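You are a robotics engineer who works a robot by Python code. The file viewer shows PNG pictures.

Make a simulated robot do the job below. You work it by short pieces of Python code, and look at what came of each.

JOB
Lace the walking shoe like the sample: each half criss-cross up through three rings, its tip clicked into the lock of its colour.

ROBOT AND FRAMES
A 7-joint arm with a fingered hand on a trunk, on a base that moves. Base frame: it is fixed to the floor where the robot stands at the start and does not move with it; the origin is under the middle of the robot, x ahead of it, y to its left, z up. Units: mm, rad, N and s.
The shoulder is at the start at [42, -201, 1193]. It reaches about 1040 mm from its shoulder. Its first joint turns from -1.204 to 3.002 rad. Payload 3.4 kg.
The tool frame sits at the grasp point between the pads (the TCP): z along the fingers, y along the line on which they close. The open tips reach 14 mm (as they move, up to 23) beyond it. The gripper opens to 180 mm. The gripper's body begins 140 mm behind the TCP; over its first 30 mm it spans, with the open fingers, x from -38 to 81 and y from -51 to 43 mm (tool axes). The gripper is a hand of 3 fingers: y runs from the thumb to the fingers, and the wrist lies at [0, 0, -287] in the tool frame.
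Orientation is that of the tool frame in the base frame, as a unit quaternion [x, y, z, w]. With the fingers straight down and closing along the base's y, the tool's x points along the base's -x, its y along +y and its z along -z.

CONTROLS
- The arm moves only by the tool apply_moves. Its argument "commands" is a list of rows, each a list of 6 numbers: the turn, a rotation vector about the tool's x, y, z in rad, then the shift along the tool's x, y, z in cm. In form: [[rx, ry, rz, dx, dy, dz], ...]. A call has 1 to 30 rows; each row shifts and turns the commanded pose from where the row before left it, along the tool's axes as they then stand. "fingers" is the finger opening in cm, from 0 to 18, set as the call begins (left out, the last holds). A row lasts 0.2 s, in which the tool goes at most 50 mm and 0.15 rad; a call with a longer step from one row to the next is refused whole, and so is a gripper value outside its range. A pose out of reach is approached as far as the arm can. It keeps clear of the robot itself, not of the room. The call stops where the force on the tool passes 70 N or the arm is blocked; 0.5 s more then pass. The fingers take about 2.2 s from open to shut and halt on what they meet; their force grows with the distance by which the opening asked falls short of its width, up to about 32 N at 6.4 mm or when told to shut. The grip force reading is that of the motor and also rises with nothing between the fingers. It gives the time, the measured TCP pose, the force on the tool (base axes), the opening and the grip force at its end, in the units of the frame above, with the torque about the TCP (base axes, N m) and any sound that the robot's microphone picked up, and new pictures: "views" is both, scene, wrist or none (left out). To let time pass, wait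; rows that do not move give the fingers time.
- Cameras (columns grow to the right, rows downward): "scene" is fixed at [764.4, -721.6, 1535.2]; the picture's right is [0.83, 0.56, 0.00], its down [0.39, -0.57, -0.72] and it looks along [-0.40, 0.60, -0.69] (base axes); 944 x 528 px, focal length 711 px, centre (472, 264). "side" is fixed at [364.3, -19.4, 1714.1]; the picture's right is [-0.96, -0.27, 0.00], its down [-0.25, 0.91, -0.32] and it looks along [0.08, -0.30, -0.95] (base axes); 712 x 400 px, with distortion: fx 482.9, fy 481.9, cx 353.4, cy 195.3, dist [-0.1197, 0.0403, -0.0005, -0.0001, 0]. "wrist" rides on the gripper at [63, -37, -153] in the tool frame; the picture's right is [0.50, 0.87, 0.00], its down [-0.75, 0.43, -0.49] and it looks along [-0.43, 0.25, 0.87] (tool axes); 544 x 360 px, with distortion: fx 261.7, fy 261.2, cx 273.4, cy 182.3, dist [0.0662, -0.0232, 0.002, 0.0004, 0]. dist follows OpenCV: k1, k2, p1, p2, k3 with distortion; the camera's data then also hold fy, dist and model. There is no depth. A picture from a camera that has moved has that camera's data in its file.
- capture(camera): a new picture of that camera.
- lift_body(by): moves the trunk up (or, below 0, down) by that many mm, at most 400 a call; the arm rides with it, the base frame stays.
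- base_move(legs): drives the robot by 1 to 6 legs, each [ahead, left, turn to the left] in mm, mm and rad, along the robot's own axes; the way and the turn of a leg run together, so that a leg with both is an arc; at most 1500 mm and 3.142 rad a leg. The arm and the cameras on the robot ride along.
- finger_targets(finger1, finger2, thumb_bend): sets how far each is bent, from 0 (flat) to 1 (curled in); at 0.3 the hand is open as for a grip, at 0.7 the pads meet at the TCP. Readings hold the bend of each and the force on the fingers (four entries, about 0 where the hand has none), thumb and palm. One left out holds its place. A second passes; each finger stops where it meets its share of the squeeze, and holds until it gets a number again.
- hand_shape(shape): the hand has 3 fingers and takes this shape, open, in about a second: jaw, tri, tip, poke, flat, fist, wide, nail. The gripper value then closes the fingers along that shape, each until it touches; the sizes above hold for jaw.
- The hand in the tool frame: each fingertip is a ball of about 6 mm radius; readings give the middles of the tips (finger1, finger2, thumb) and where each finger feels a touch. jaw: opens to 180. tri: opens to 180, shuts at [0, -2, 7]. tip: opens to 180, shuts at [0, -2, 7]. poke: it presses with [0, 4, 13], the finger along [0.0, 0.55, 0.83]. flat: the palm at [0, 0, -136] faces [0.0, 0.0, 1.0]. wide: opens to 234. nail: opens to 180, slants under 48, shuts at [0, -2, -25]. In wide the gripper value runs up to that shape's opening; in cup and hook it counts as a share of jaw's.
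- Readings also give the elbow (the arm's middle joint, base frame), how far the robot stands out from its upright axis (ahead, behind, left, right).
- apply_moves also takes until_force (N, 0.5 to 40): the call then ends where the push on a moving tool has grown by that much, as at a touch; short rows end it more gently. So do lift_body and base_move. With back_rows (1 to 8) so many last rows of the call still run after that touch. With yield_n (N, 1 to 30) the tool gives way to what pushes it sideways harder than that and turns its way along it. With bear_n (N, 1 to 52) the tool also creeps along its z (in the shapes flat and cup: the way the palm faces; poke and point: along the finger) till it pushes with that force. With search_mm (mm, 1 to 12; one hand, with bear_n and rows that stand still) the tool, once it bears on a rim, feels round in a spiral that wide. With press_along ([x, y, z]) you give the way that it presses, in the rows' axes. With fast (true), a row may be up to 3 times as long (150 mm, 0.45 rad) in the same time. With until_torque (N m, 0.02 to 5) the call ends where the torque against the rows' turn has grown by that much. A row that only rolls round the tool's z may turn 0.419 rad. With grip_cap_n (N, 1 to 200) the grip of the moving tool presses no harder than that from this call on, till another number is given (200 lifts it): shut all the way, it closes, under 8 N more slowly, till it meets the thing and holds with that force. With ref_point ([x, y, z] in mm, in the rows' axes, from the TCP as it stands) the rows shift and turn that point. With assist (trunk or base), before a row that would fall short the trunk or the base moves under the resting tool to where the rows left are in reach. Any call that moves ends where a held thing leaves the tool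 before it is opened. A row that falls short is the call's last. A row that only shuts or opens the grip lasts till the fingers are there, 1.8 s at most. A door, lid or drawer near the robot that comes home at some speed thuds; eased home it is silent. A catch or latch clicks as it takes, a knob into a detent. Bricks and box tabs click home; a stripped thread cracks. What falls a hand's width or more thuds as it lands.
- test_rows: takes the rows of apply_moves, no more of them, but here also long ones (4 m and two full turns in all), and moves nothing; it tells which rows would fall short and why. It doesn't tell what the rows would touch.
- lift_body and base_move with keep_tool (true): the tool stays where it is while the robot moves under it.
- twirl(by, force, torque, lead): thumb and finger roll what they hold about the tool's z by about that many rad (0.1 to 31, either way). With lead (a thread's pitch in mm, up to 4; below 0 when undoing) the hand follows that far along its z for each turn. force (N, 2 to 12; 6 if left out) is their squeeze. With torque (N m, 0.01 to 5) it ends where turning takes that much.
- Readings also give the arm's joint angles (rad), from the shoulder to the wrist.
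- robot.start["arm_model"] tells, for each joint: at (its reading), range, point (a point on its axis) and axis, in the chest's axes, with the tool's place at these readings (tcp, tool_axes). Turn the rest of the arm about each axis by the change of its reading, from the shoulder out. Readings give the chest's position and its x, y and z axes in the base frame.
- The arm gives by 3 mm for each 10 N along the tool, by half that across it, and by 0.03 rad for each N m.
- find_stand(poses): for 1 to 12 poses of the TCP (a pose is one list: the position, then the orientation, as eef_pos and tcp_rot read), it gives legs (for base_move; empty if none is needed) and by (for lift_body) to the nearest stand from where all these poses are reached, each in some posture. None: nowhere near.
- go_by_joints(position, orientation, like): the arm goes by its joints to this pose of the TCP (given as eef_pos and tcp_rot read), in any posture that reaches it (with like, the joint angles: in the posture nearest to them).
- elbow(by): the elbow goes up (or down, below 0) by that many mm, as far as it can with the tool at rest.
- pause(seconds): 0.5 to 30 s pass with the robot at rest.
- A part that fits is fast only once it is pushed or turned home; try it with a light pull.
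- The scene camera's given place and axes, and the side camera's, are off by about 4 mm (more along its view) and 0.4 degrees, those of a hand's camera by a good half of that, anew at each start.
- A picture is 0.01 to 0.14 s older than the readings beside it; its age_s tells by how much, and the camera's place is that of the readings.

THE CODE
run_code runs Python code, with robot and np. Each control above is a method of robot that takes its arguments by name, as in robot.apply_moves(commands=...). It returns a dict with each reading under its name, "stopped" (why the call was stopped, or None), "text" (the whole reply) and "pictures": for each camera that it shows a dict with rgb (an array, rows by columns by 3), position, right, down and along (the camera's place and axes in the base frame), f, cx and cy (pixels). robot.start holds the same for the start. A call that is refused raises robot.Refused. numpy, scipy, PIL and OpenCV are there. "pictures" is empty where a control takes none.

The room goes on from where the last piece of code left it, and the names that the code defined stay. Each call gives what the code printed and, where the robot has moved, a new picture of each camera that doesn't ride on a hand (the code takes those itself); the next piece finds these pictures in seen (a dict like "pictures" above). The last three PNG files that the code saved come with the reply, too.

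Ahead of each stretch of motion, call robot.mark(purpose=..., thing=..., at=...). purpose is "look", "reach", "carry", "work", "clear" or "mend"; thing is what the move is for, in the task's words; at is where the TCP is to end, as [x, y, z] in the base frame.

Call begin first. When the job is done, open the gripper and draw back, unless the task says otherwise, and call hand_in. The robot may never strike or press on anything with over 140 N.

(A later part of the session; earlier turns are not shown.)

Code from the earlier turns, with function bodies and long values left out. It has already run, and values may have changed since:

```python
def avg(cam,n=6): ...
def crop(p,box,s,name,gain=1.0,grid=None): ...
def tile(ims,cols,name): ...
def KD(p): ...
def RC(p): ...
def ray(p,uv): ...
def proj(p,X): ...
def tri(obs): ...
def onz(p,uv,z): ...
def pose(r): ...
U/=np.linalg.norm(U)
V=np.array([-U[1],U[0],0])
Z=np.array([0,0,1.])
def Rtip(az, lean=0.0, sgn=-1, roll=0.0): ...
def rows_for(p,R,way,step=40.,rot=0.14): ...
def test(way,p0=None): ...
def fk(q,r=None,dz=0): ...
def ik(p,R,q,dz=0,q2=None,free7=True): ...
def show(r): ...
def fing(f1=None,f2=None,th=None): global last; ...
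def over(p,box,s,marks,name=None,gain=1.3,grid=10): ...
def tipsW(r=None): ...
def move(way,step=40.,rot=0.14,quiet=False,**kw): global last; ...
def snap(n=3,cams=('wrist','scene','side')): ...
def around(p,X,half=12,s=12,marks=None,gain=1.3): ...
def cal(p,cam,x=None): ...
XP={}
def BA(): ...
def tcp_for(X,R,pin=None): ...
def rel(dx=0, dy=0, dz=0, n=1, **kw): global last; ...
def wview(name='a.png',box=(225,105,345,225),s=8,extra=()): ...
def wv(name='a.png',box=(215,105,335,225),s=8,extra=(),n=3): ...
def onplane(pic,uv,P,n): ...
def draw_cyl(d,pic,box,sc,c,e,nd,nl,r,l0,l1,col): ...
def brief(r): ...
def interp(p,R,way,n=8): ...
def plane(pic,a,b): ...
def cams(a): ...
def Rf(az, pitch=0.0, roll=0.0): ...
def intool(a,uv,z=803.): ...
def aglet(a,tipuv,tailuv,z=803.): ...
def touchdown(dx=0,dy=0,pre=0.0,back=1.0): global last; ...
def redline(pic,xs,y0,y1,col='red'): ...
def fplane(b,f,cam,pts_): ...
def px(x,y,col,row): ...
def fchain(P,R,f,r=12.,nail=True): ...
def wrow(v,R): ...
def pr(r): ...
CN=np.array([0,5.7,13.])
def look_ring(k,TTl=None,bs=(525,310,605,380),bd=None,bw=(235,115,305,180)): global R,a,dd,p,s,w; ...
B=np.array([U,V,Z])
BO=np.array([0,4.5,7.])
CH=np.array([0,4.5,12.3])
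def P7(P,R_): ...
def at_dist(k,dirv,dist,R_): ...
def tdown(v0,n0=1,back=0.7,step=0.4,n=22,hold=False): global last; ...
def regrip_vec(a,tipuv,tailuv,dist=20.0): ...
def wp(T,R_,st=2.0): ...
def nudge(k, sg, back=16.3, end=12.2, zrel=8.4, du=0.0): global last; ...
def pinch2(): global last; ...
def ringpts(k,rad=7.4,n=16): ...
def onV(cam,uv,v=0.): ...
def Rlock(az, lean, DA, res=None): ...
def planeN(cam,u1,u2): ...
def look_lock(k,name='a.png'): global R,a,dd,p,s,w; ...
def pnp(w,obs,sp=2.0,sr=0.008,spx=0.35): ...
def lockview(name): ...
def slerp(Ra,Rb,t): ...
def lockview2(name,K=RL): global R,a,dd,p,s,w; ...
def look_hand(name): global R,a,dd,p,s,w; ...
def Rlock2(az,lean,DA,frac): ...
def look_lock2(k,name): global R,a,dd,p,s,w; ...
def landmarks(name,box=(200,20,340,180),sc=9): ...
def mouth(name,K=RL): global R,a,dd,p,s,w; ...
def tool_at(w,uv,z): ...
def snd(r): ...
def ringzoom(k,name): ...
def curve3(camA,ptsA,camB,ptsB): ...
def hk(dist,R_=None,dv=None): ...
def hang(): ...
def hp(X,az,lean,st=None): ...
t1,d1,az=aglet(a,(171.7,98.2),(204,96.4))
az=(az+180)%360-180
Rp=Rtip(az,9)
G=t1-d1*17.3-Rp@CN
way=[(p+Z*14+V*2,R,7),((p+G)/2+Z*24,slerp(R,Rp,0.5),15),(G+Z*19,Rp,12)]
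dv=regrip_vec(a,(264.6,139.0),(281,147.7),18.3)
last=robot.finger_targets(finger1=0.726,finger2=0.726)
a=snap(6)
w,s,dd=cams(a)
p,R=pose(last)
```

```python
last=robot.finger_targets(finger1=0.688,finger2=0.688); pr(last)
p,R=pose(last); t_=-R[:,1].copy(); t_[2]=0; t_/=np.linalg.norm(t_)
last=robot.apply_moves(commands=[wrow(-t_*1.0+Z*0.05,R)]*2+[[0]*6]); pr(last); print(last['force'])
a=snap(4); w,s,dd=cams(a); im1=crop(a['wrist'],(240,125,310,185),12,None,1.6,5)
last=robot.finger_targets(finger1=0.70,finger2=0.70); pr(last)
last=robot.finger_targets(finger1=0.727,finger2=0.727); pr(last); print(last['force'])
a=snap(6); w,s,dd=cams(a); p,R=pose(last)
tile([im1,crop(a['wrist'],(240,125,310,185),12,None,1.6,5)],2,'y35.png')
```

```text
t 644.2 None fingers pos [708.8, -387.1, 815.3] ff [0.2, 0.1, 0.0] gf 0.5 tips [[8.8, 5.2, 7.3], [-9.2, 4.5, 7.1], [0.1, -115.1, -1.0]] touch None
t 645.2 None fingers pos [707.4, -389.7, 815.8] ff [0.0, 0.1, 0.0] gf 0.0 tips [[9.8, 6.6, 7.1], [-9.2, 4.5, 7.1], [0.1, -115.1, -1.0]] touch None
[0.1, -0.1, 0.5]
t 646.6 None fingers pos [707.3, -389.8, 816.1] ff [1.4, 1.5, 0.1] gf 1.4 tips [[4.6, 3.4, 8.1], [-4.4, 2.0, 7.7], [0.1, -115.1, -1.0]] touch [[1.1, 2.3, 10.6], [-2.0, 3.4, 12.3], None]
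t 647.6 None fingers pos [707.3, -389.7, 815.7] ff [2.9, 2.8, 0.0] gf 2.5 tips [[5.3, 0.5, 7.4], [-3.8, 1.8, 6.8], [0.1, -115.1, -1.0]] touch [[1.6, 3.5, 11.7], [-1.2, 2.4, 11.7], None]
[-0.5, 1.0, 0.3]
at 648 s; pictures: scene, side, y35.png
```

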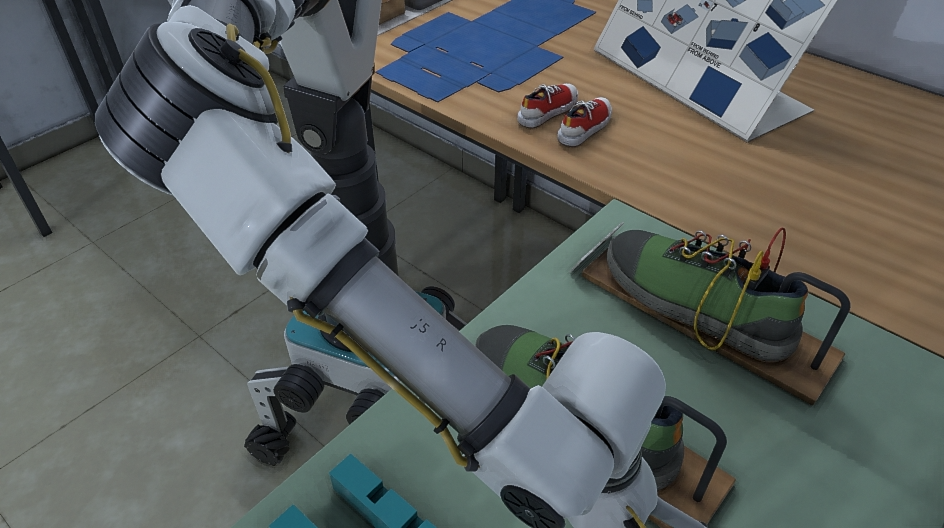

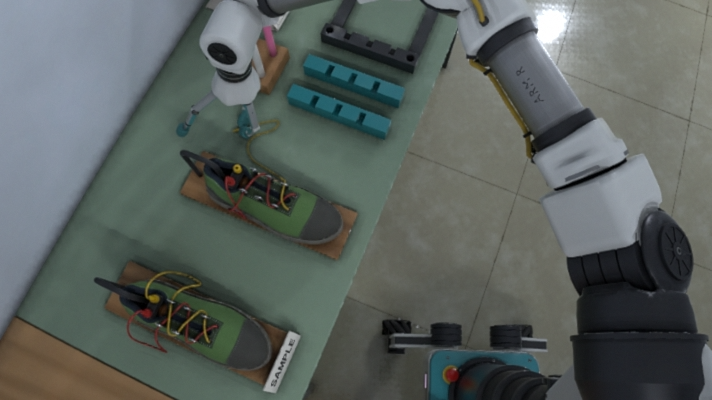

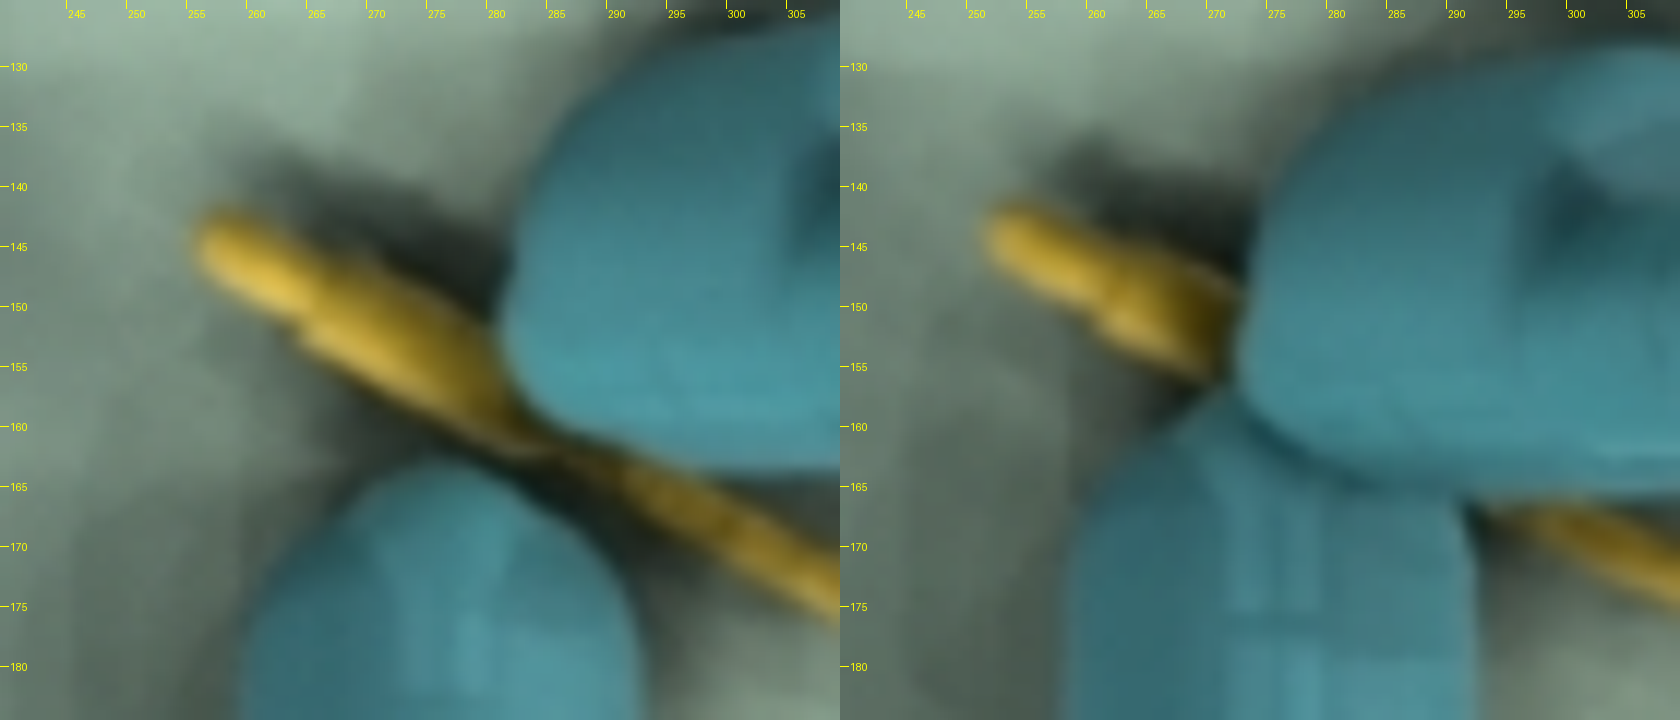

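```python
TT=np.array([-1.5,-17.5,18.])
K2=np.array(XP['L2']); Rr=Rtip(83,4)
stop=K2-V*6-U*13+Z*12-Rr@TT
robot.mark(purpose='carry',thing='yellow tip to the second ring on the left',at=[float(x) for x in stop])
p,R=pose(last)
way=[(p+Z*6,R,3),(p+Z*26,R,10),(np.array([695,-387,935.]),Rtip(31,8)),(np.array([640,-368,1000.]),Rtip(55,6)),(np.array([572,-345,1000.]),Rr),(stop-V*62-U*5+Z*20,Rr),(stop-V*30-U*4+Z*5,Rr,14),(stop,Rr,10)]
print(stop)
move(way,step=22,rot=0.11,quiet=True); pr(last)
look_ring('L2',TT)
```

```text
[ 575.02 -245.59  944.3 ]
  err [-0.12  1.29  0.1 ] [-0.08  0.25  0.13]
t 653.7 None fingers pos [574.9, -244.3, 944.4] ff [3.1, 2.8, 0.1] gf 2.4 tips [[5.3, 0.5, 7.4], [-3.7, 1.8, 5.9], [0.1, -115.1, -1.0]] touch [[2.6, 2.8, 12.5], [-0.8, 2.9, 11.8], None]
tip-ring (U,V,Z) [-13.38  -4.77  12.07]
at 654 s; pictures: scene, side, a.png
```

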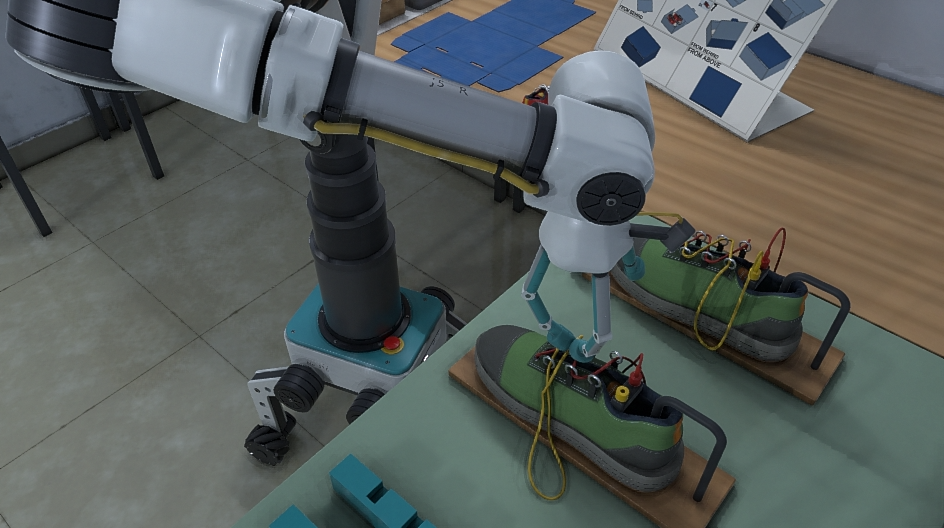

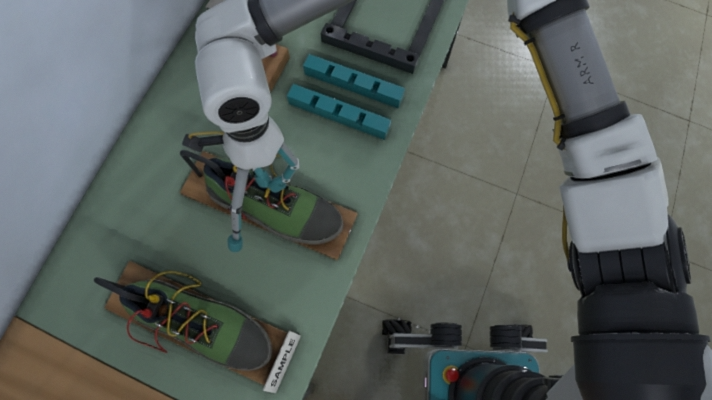

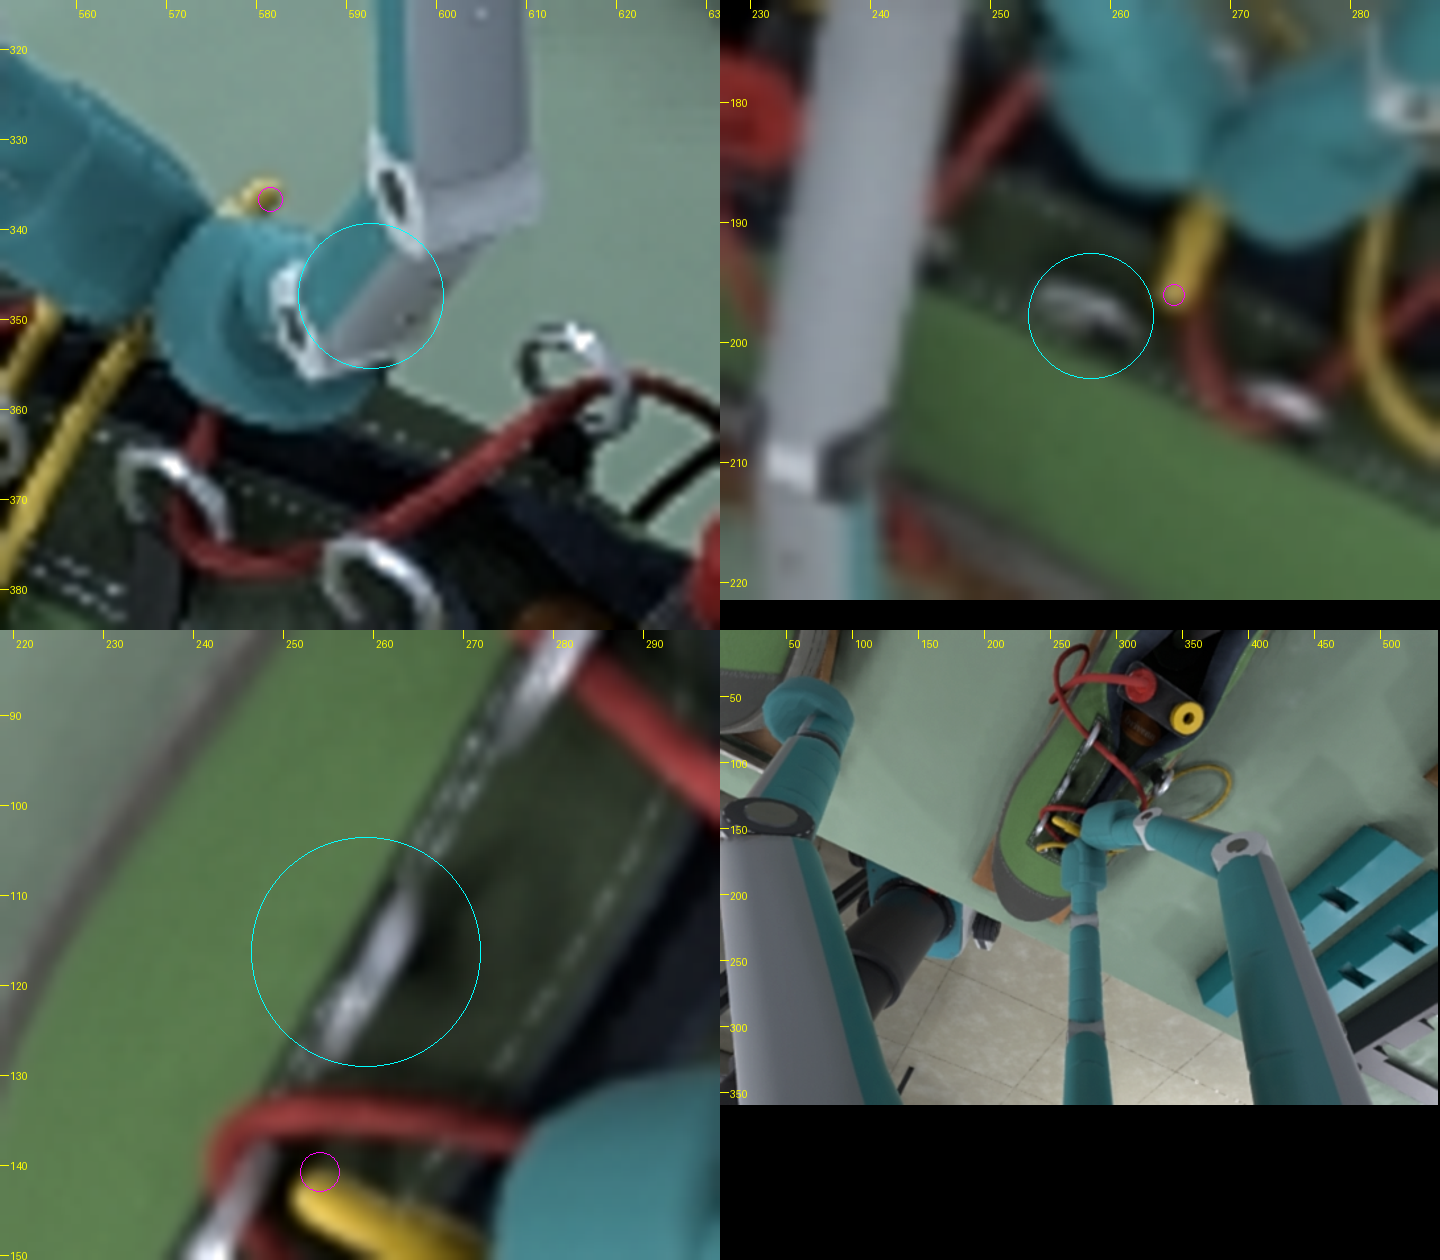

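```python
tile([crop(a['scene'],(566,325,596,350),26,None,1.4,5),crop(a['wrist'],(240,102,290,160),12,None,1.5,5),crop(a['side'],(250,182,280,208),26,None,1.5,5),crop(a['scene'],(505,340,605,510),4.2,None,1.5,10)],2,'y36.png')
print(proj(w,K2),proj(w,XP['L3']),proj(w,XP['L1']),proj(dd,K2))
```

```text
[259.16 116.28] [279.82  79.71] [243.09 145.4 ] [258.44 197.81]
at 654 s; pictures: y36.png
```

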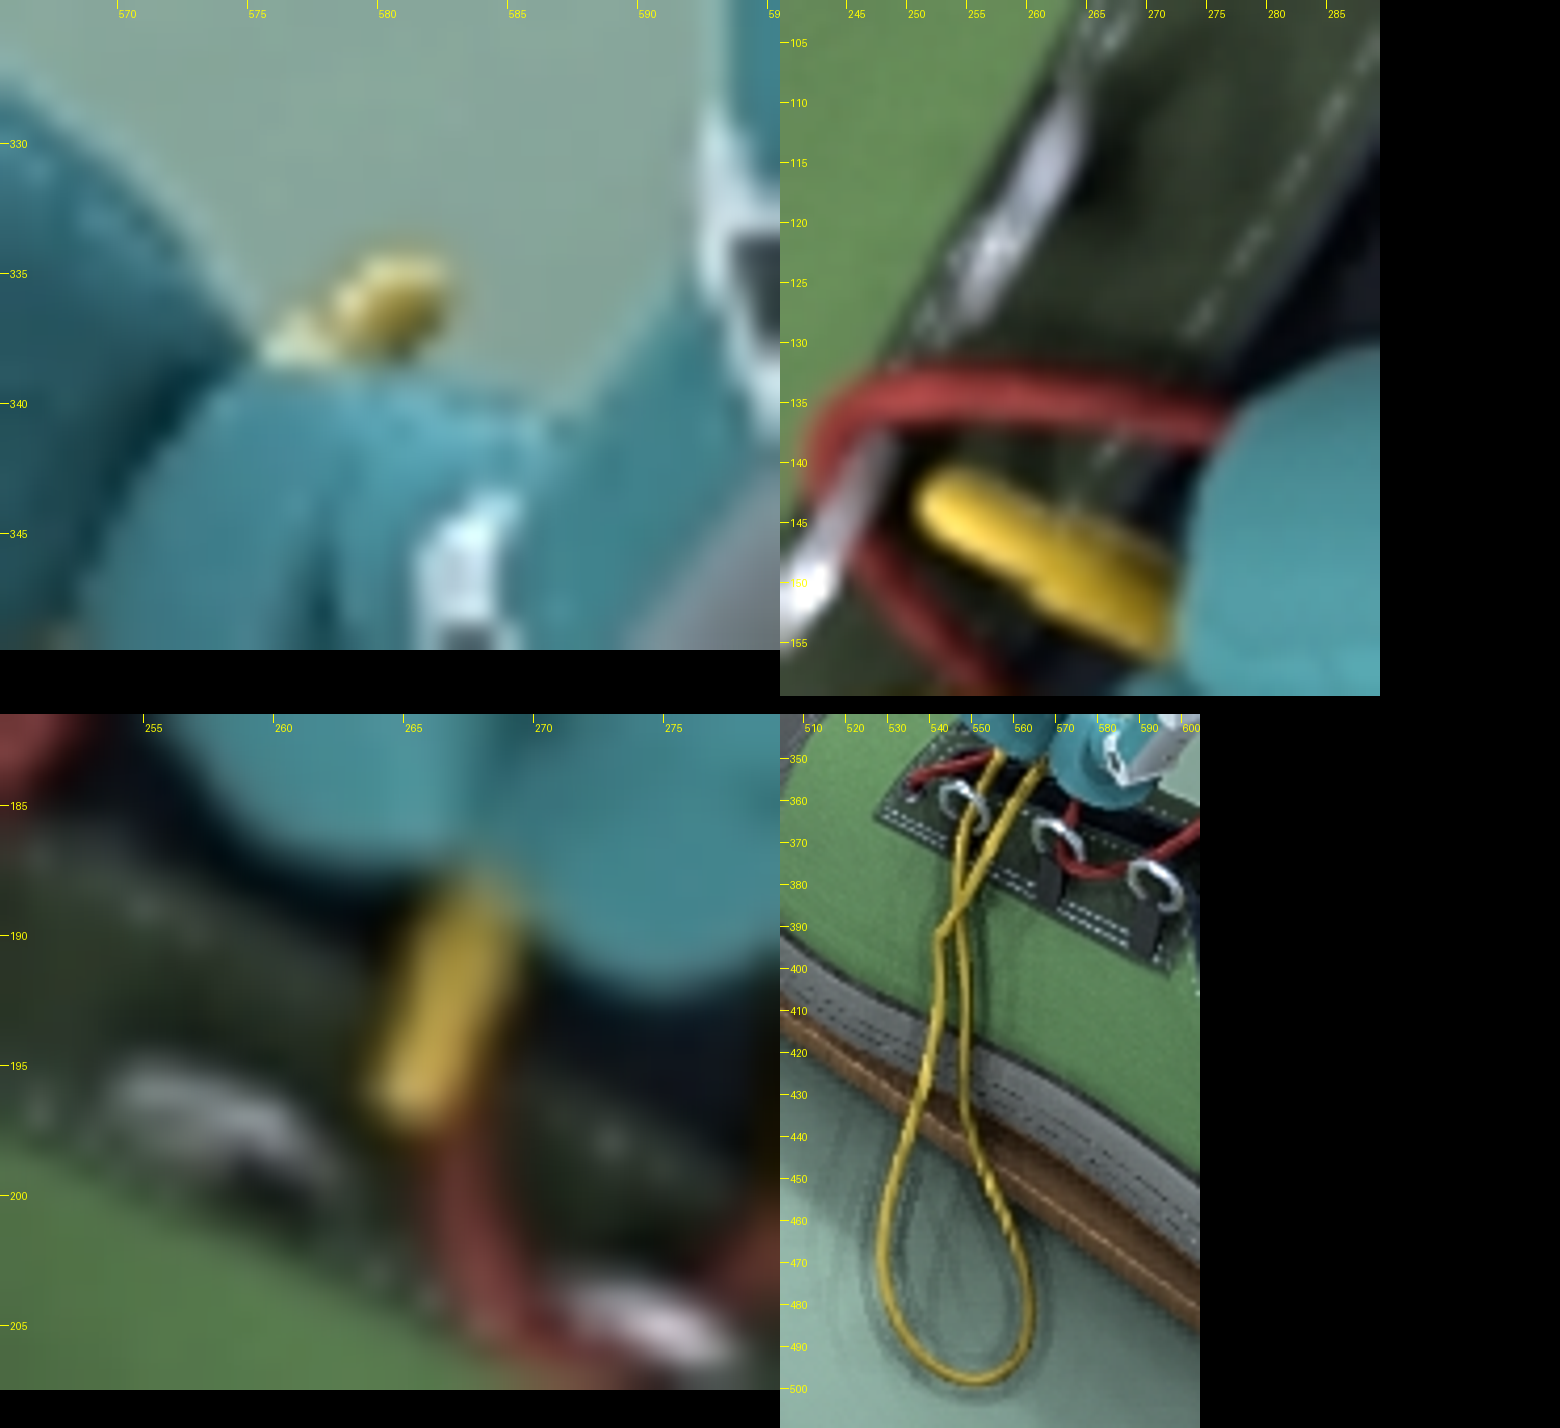

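```python
tip,e=tri([(s,np.array([582.3,334.8])),(w,np.array([251,140.9])),(dd,np.array([265,197.7]))]); print('tip-ring',B@(tip-K2),e,'TT',R.T@(tip-p))
tip2,e=tri([(s,np.array([582.3,334.8])),(dd,np.array([265,197.7]))]); print('fixed cams',B@(tip2-K2))
n1=planeN(dd,(265.2,196.8),(267.8,189)); n2=planeN(w,(253.5,144),(272,153.3)); dA=np.cross(n1,n2); dA/=np.linalg.norm(dA); dA*=np.sign(dA@V); print('dir',B@dA,'pitch',np.degrees(np.arcsin(-dA[2])),R.T@dA)
TT=R.T@(tip-p)
robot.mark(purpose='carry',thing='yellow tip through the second ring on the left',at=[float(x) for x in K2+V*15-Rtip(83,15)@TT])
way=[wp(K2+B.T@np.array([-8,-4.8,3]),Rtip(83,5.5),4),wp(K2+B.T@np.array([0,-3.5,0.3]),Rtip(83,7),3)]
move(way,quiet=True,until_force=1.2); pr(last)
a=snap(6); w,s,dd=cams(a); p,R=pose(last); print('tip rel',B@(p+R@TT-K2))
def ringzoom3(k,name):
    K_=np.array(XP[k]); us=proj(s,K_).astype(int); uw=proj(w,K_).astype(int); ud=proj(dd,K_).astype(int); m=[(K_,0.3,(0,255,255))]
    tile([over(s,(us[0]-18,us[1]-18,us[0]+18,us[1]+18),18,m,None,1.7,5),over(w,(uw[0]-28,uw[1]-28,uw[0]+28,uw[1]+28),11.6,m,None,1.5,5),over(dd,(ud[0]-14,ud[1]-14,ud[0]+14,ud[1]+14),23,m,None,1.6,5)],3,name)
ringzoom3('L2','y37.png')
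```

```text
tip-ring [-14.28  -2.37  12.48] [array([-0.12,  0.  ]), array([-0.65, -0.66]), array([ 0.15, -0.28])] TT [ -2.39 -19.92  17.76]
fixed cams [-14.24  -1.95  12.15]
dir [-0.1   0.99 -0.14] pitch 7.877579429178549 [-0.1  -0.97  0.2 ]
  err [-0.01 -0.29 -0.16] [-0.22 -0.03  0.22]
t 655.9 None fingers pos [588.7, -248.3, 930.9] ff [3.2, 2.8, 0.0] gf 3.3 tips [[5.3, 0.5, 7.4], [-3.7, 1.8, 5.9], [0.1, -115.1, -1.0]] touch [[1.1, 3.0, 11.4], [-0.7, 3.2, 12.5], None]
tip rel [-0.05 -3.86  0.06]
at 656 s; pictures: scene, side, y37.png
```

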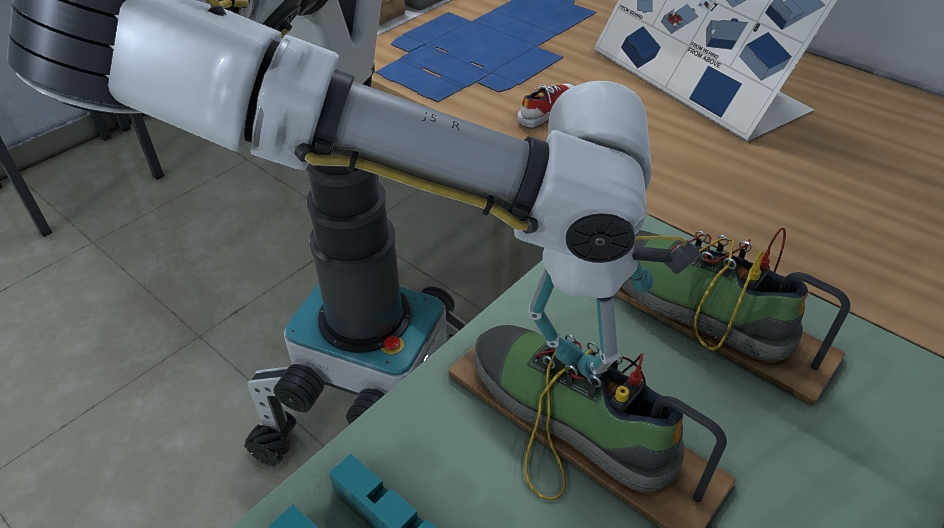

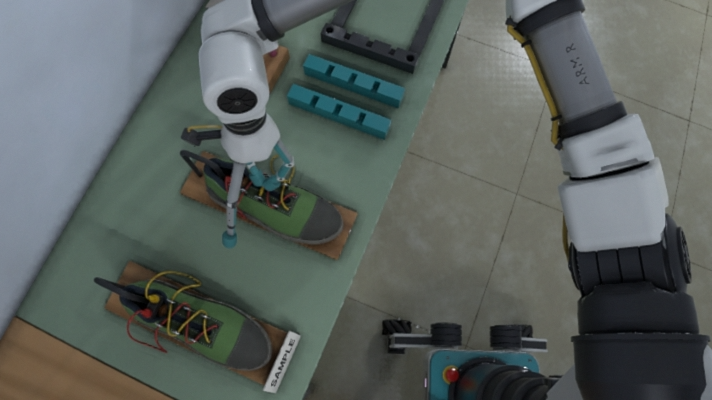

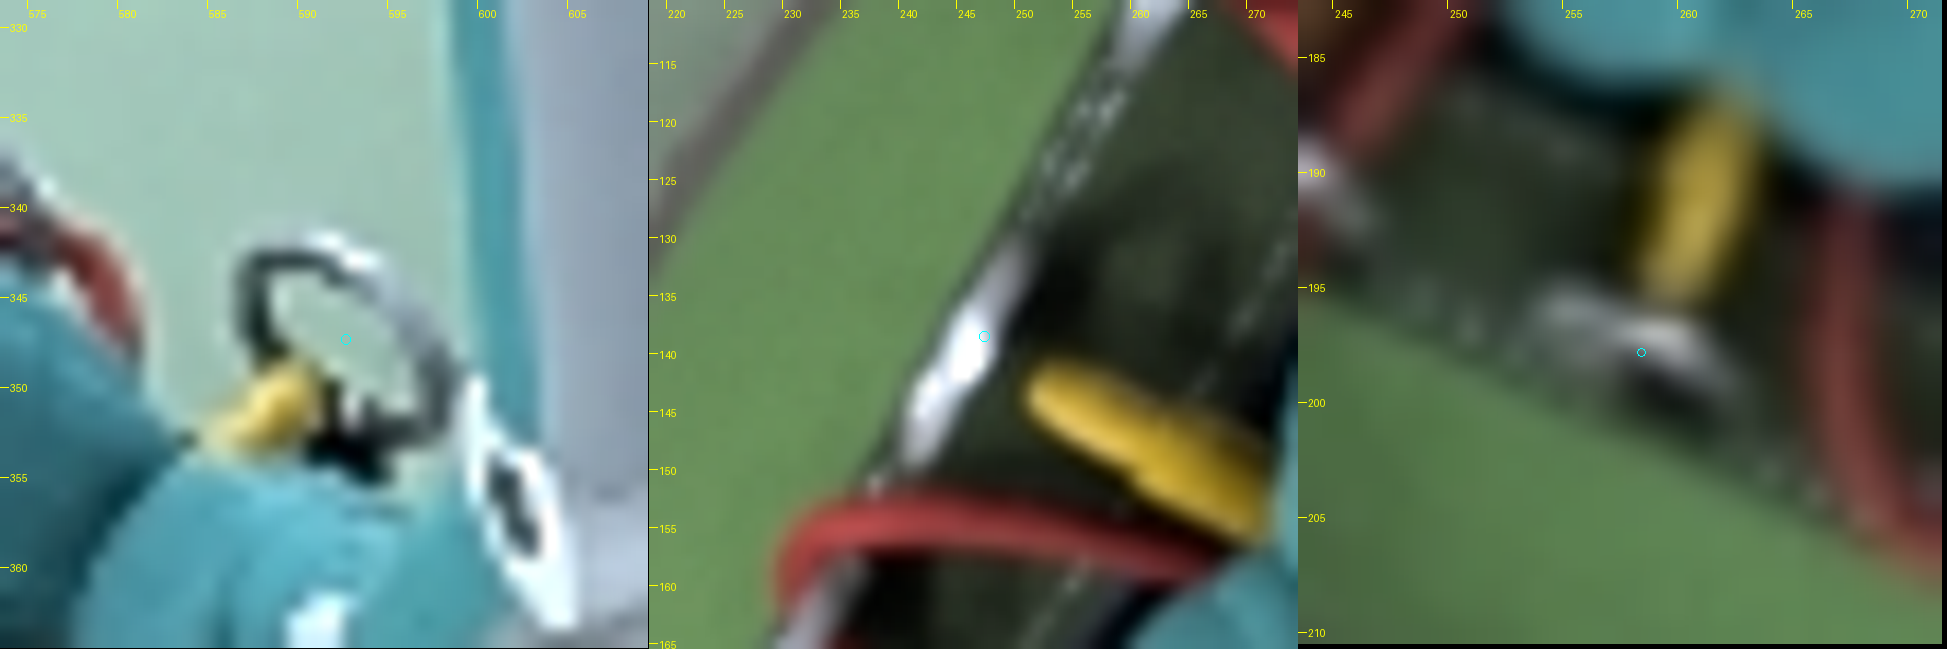

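```python
way=[wp(K2+B.T@np.array([0.4,3,-0.3]),Rtip(81.5,10),2),wp(K2+B.T@np.array([0.4,9,-0.5]),Rtip(80.5,13),1.6),wp(K2+B.T@np.array([0.2,16.5,-0.6]),Rtip(80,15),1.0)]
move(way,quiet=True,until_force=1.3); pr(last); print(last['force'])
a=snap(6); w,s,dd=cams(a); p,R=pose(last); print('tip rel',B@(p+R@TT-K2),'tcp rel',B@(p-K2))
ringzoom3('L2','y38.png')
```

```text
err [-0.78  0.21  0.14] [-0.03 -0.27 -0.22]
t 659.4 None fingers pos [589.1, -229.8, 927.1] ff [3.4, 3.1, 0.0] gf 3.1 tips [[5.3, 0.5, 7.4], [-3.7, 1.8, 5.9], [0.1, -115.1, -1.0]] touch [[2.7, 3.4, 11.7], [-1.4, 3.4, 11.7], None]
[0.1, -1.2, 0.4]
tip rel [-0.45 16.62 -0.46] tcp rel [ 0.55 -7.31 11.54]
at 659 s; pictures: scene, side, y38.png
```

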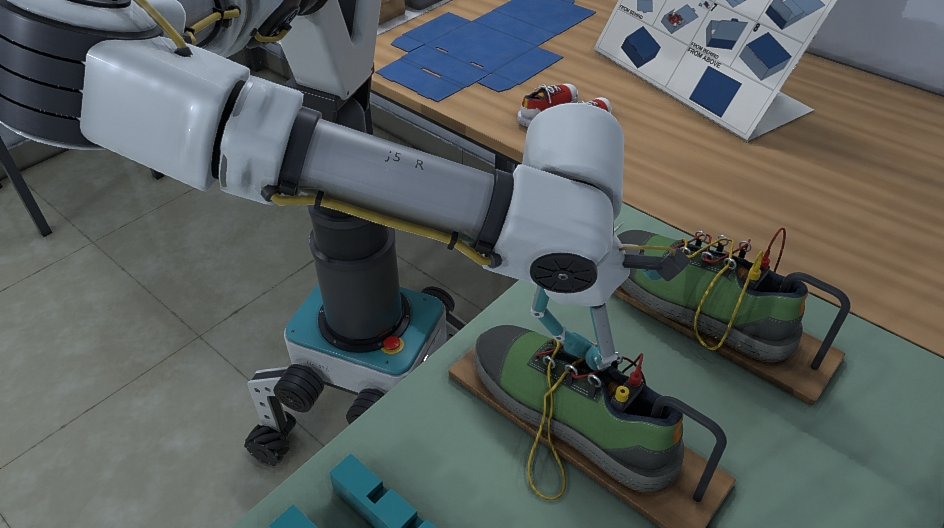

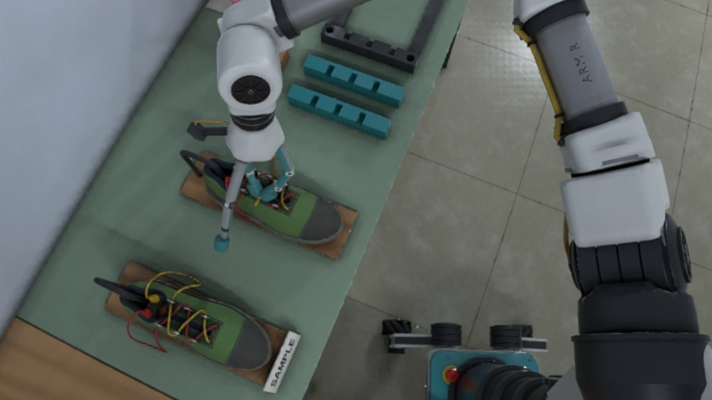

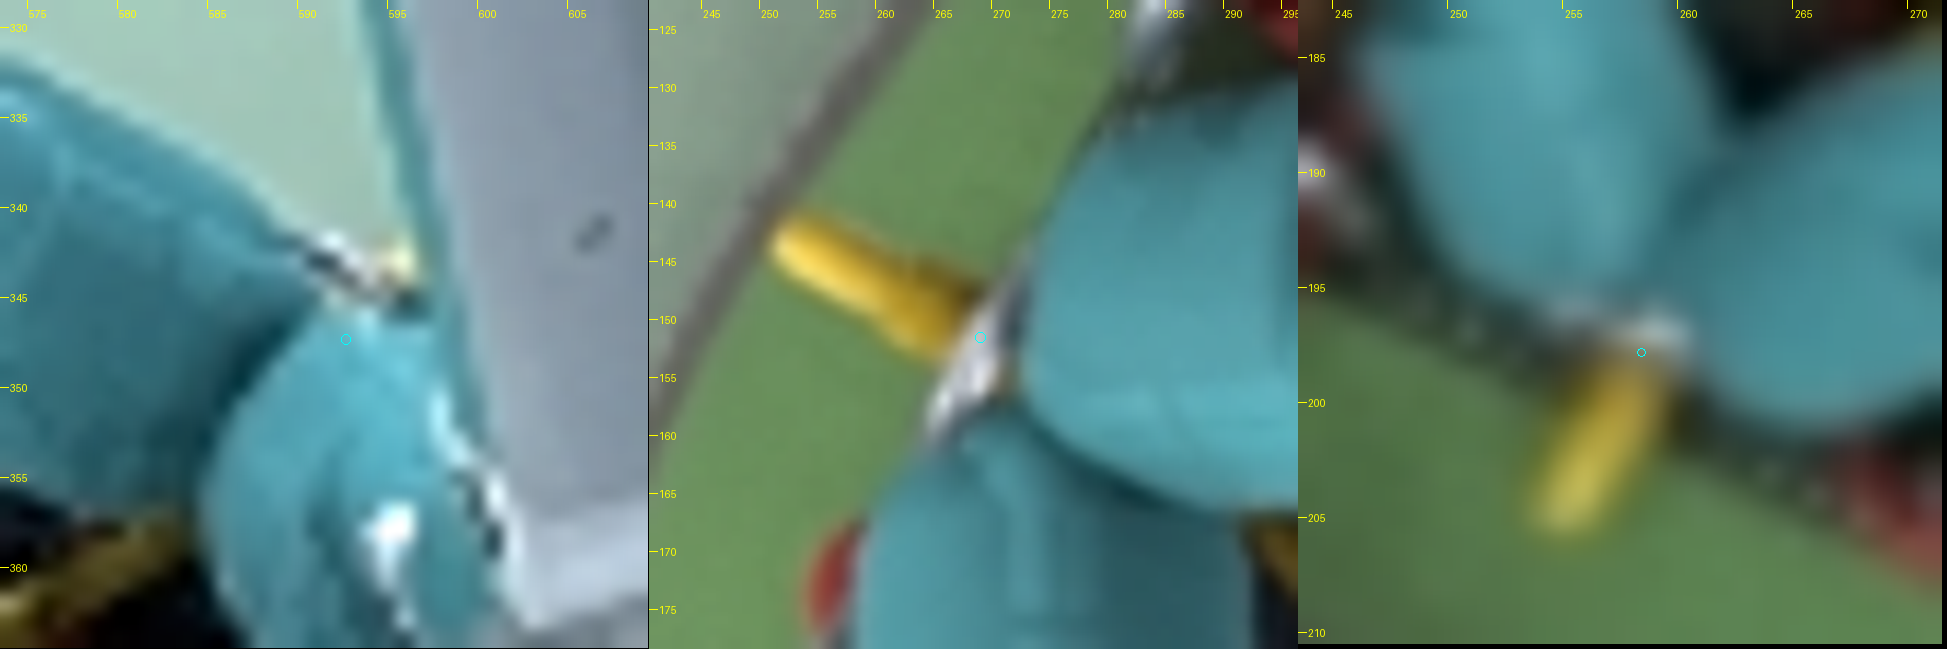

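```python
last=robot.apply_moves(commands=[wrow(V*0.5-Z*0.25,R)]*4,until_force=1.0); pr(last); print(last['force'])
last=robot.finger_targets(finger1=0.686,finger2=0.686); pr(last); print(last['force'])
a=snap(6); w,s,dd=cams(a); p,R=pose(last); print('tcp rel',B@(p-K2))
ringzoom3('L2','y39.png')
```

```text
t 660.8 stopped in row 4: the force on the tool changed by as much as was asked; the commanded pose now lies on the row's line, as far along as the tool got fingers pos [589.7, -230.3, 926.8] ff [3.7, 3.3, 0.0] gf 3.3 tips [[5.2, 2.0, 7.1], [-3.4, 1.8, 5.8], [0.1, -115.1, -1.0]] touch [[3.3, 2.4, 11.2], [-1.4, 2.7, 12.1], None]
[0.4, -0.1, 0.0]
t 662.0 None fingers pos [589.7, -230.3, 926.9] ff [0.0, 0.0, 0.1] gf 0.1 tips [[9.5, 4.2, 8.4], [-9.5, 5.1, 7.1], [0.1, -115.1, -1.0]] touch None
[0.0, -0.1, -0.2]
tcp rel [ 1.21 -7.74 11.34]
at 662 s; pictures: scene, side, y39.png
```

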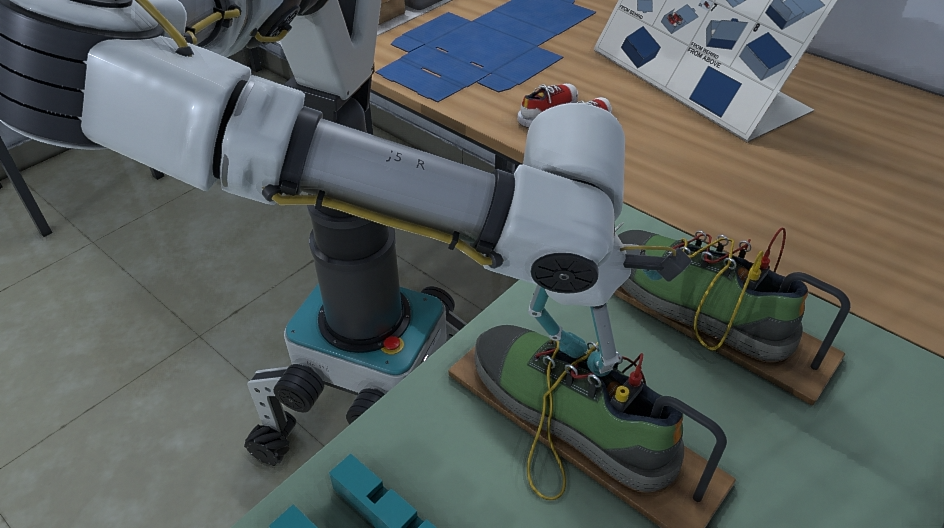

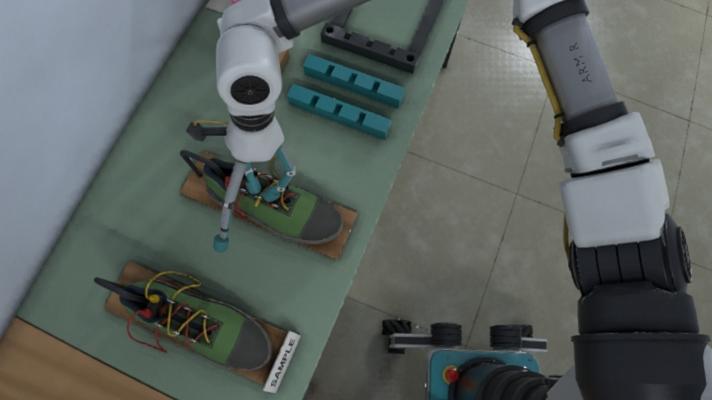

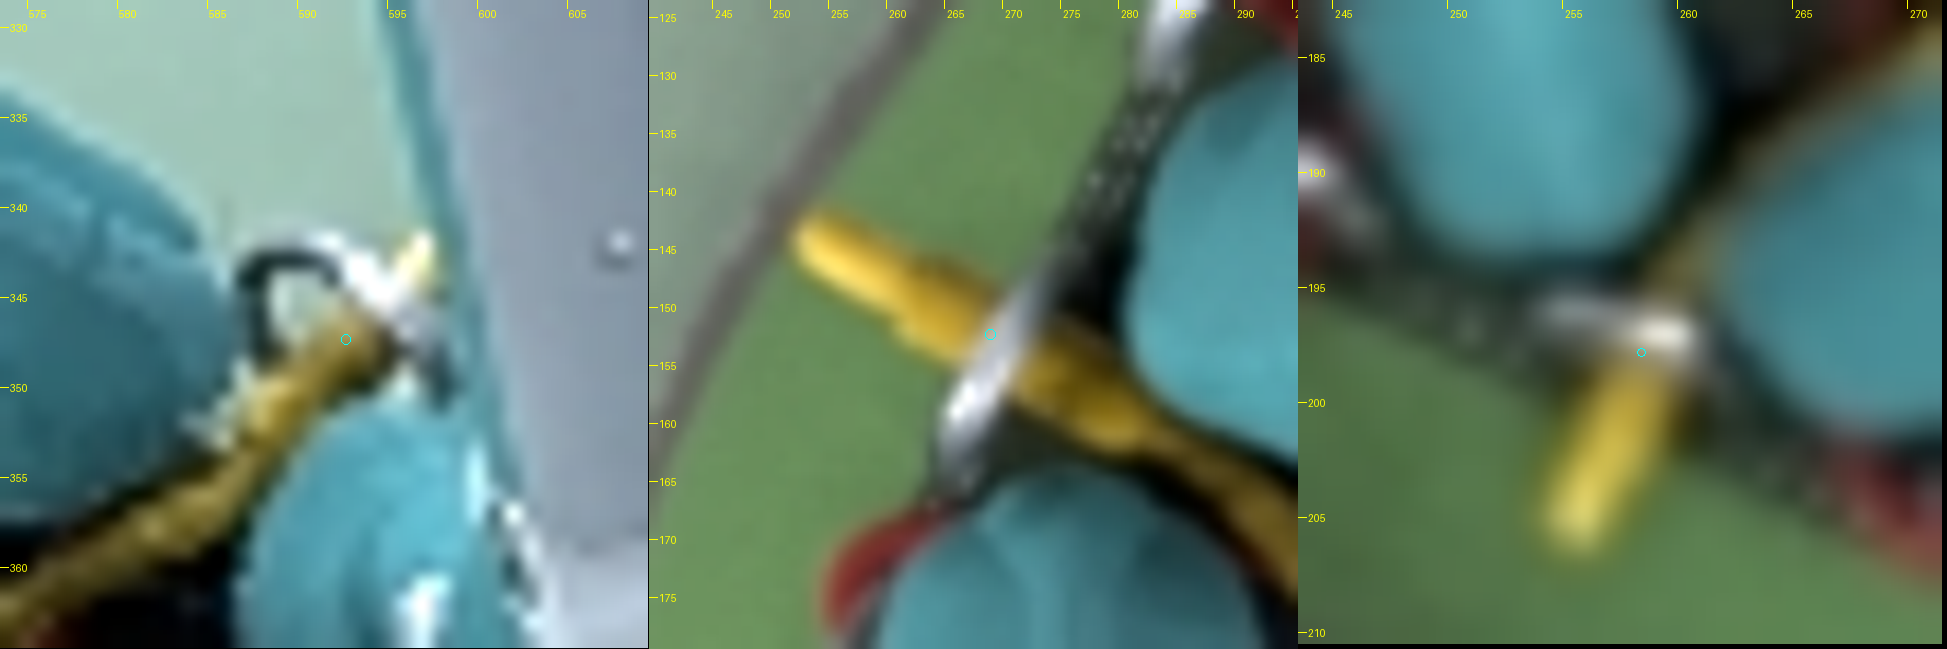

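```python
Ro=Rtip(86,-18)
Pb=K2+B.T@np.array([0,9.5,12.0])
robot.mark(purpose='reach',thing='yellow tip outside the second ring on the left',at=[float(x) for x in Pb-Z*12-Ro@BO])
way=[(p+Z*10-V*1.5,R,5),(p+Z*21,Rtip(82,8),6),(K2+B.T@np.array([0,6,24])-Rtip(84,-8)@BO,Rtip(84,-8),8),(Pb-Ro@BO,Ro,6)]
move(way,quiet=True); pr(last)
a=snap(6); w,s,dd=cams(a); p,R=pose(last); print('BO rel',B@(p+R@BO-K2))
ringzoom3('L2','y40.png')
```

```text
err [-1.76 -0.28  0.37] [0.4  0.06 0.04]
t 664.8 None fingers pos [589.3, -206.9, 933.2] ff [0.0, 0.0, 0.0] gf 0.0 tips [[9.8, 6.0, 7.4], [-9.5, 5.1, 7.1], [0.1, -115.1, -1.0]] touch None
BO rel [-1.72  9.04 12.33]
at 665 s; pictures: scene, side, y40.png
```

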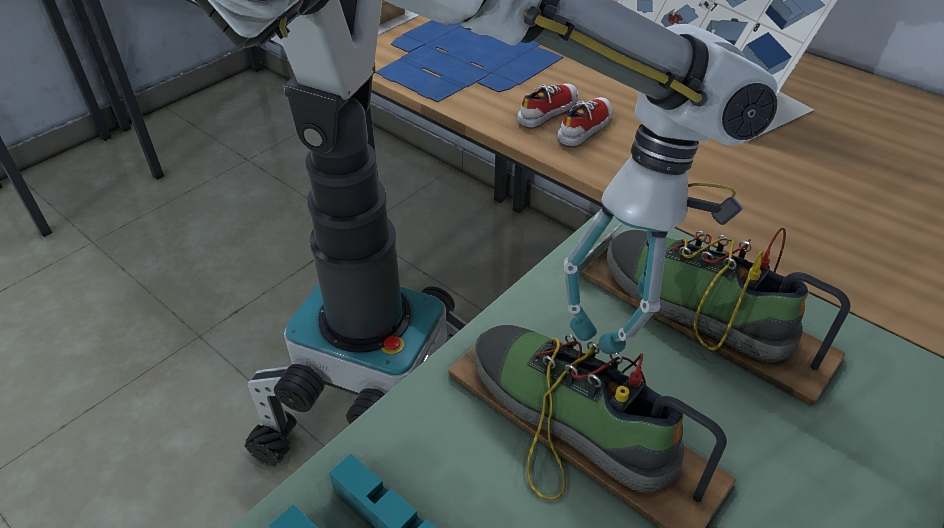

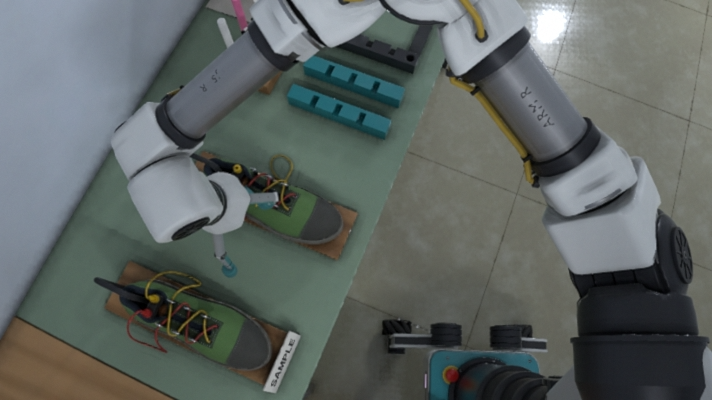

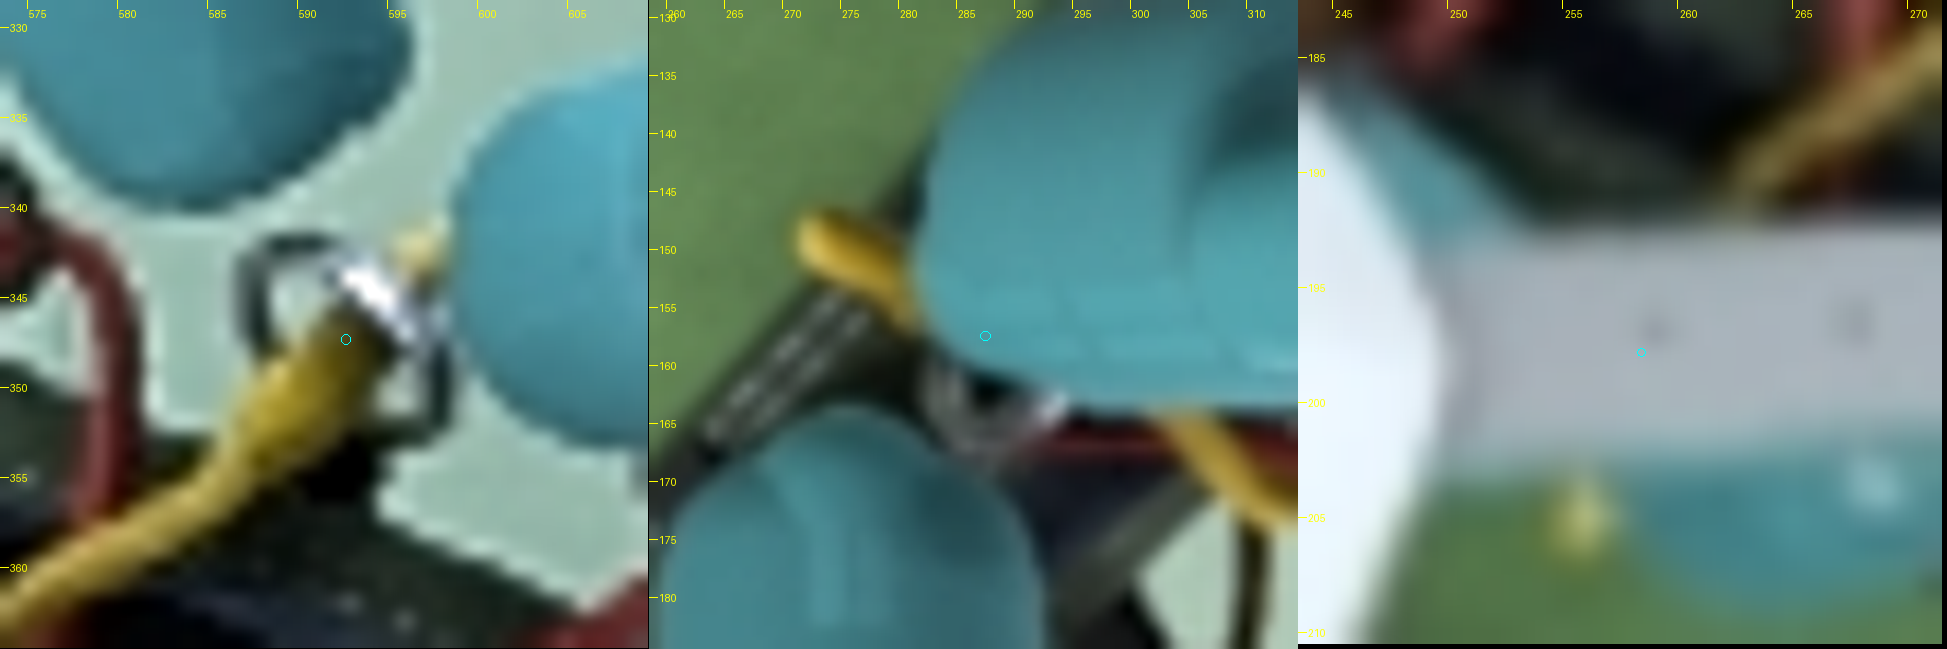

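```python
tip,e=tri([(dd,np.array([255.3,206.3])),(w,np.array([271.3,148.2]))]); print('tip-ring',B@(tip-K2),e,'tool',R.T@(tip-p))
o,v=ray(w,np.array([271.3,148.2]))
for zz in (-2,-3,-4,-5): X=o+v*(K2[2]+zz-o[2])/v[2]; print(zz,B@(X-K2),proj(dd,X),proj(s,X))
```

```text
tip-ring [-0.27 14.52 -3.26] [array([-0.05, -0.55]), array([-1.36, -0.15])] tool [ 1.76 -5.36 20.22]
-2 [ 0.51 14.26 -2.  ] [254.78 205.24] [600.07 341.36]
-3 [ 0.15 13.69 -3.  ] [255.22 205.2 ] [599.4  342.06]
-4 [-0.22 13.13 -4.  ] [255.66 205.16] [598.74 342.75]
-5 [-0.59 12.56 -5.  ] [256.1  205.12] [598.07 343.44]
at 665 s; pictures: none, as the robot has not moved
```

```python
Ro=Rtip(86,-25)
tgt=K2+B.T@np.array([0.1,8.3,-4.4])
c0=p+R@CH
way=[((c0+tgt)/2+V*0.7-Rtip(86,-23)@CH,Rtip(86,-23),1.5),(tgt-Ro@CH,Ro,1.0)]
move(way,rot=0.04,quiet=True,until_force=1.1); pr(last); print(last['force'])
a=snap(6); w,s,dd=cams(a); p,R=pose(last); print('CH rel',B@(p+R@CH-K2))
ringzoom3('L2','y41.png')
```

```text
err [ 0.89  1.6  -0.51] [-0.1  -0.06  0.02]
t 667.7 None fingers pos [592.1, -203.4, 919.9] ff [0.0, 0.1, 0.0] gf 0.0 tips [[9.8, 6.0, 7.4], [-9.5, 5.1, 7.1], [0.1, -115.1, -1.0]] touch None
[-0.6, 0.3, 0.3]
CH rel [ 0.8   9.98 -4.89]
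at 668 s; pictures: scene, side, y41.png
```

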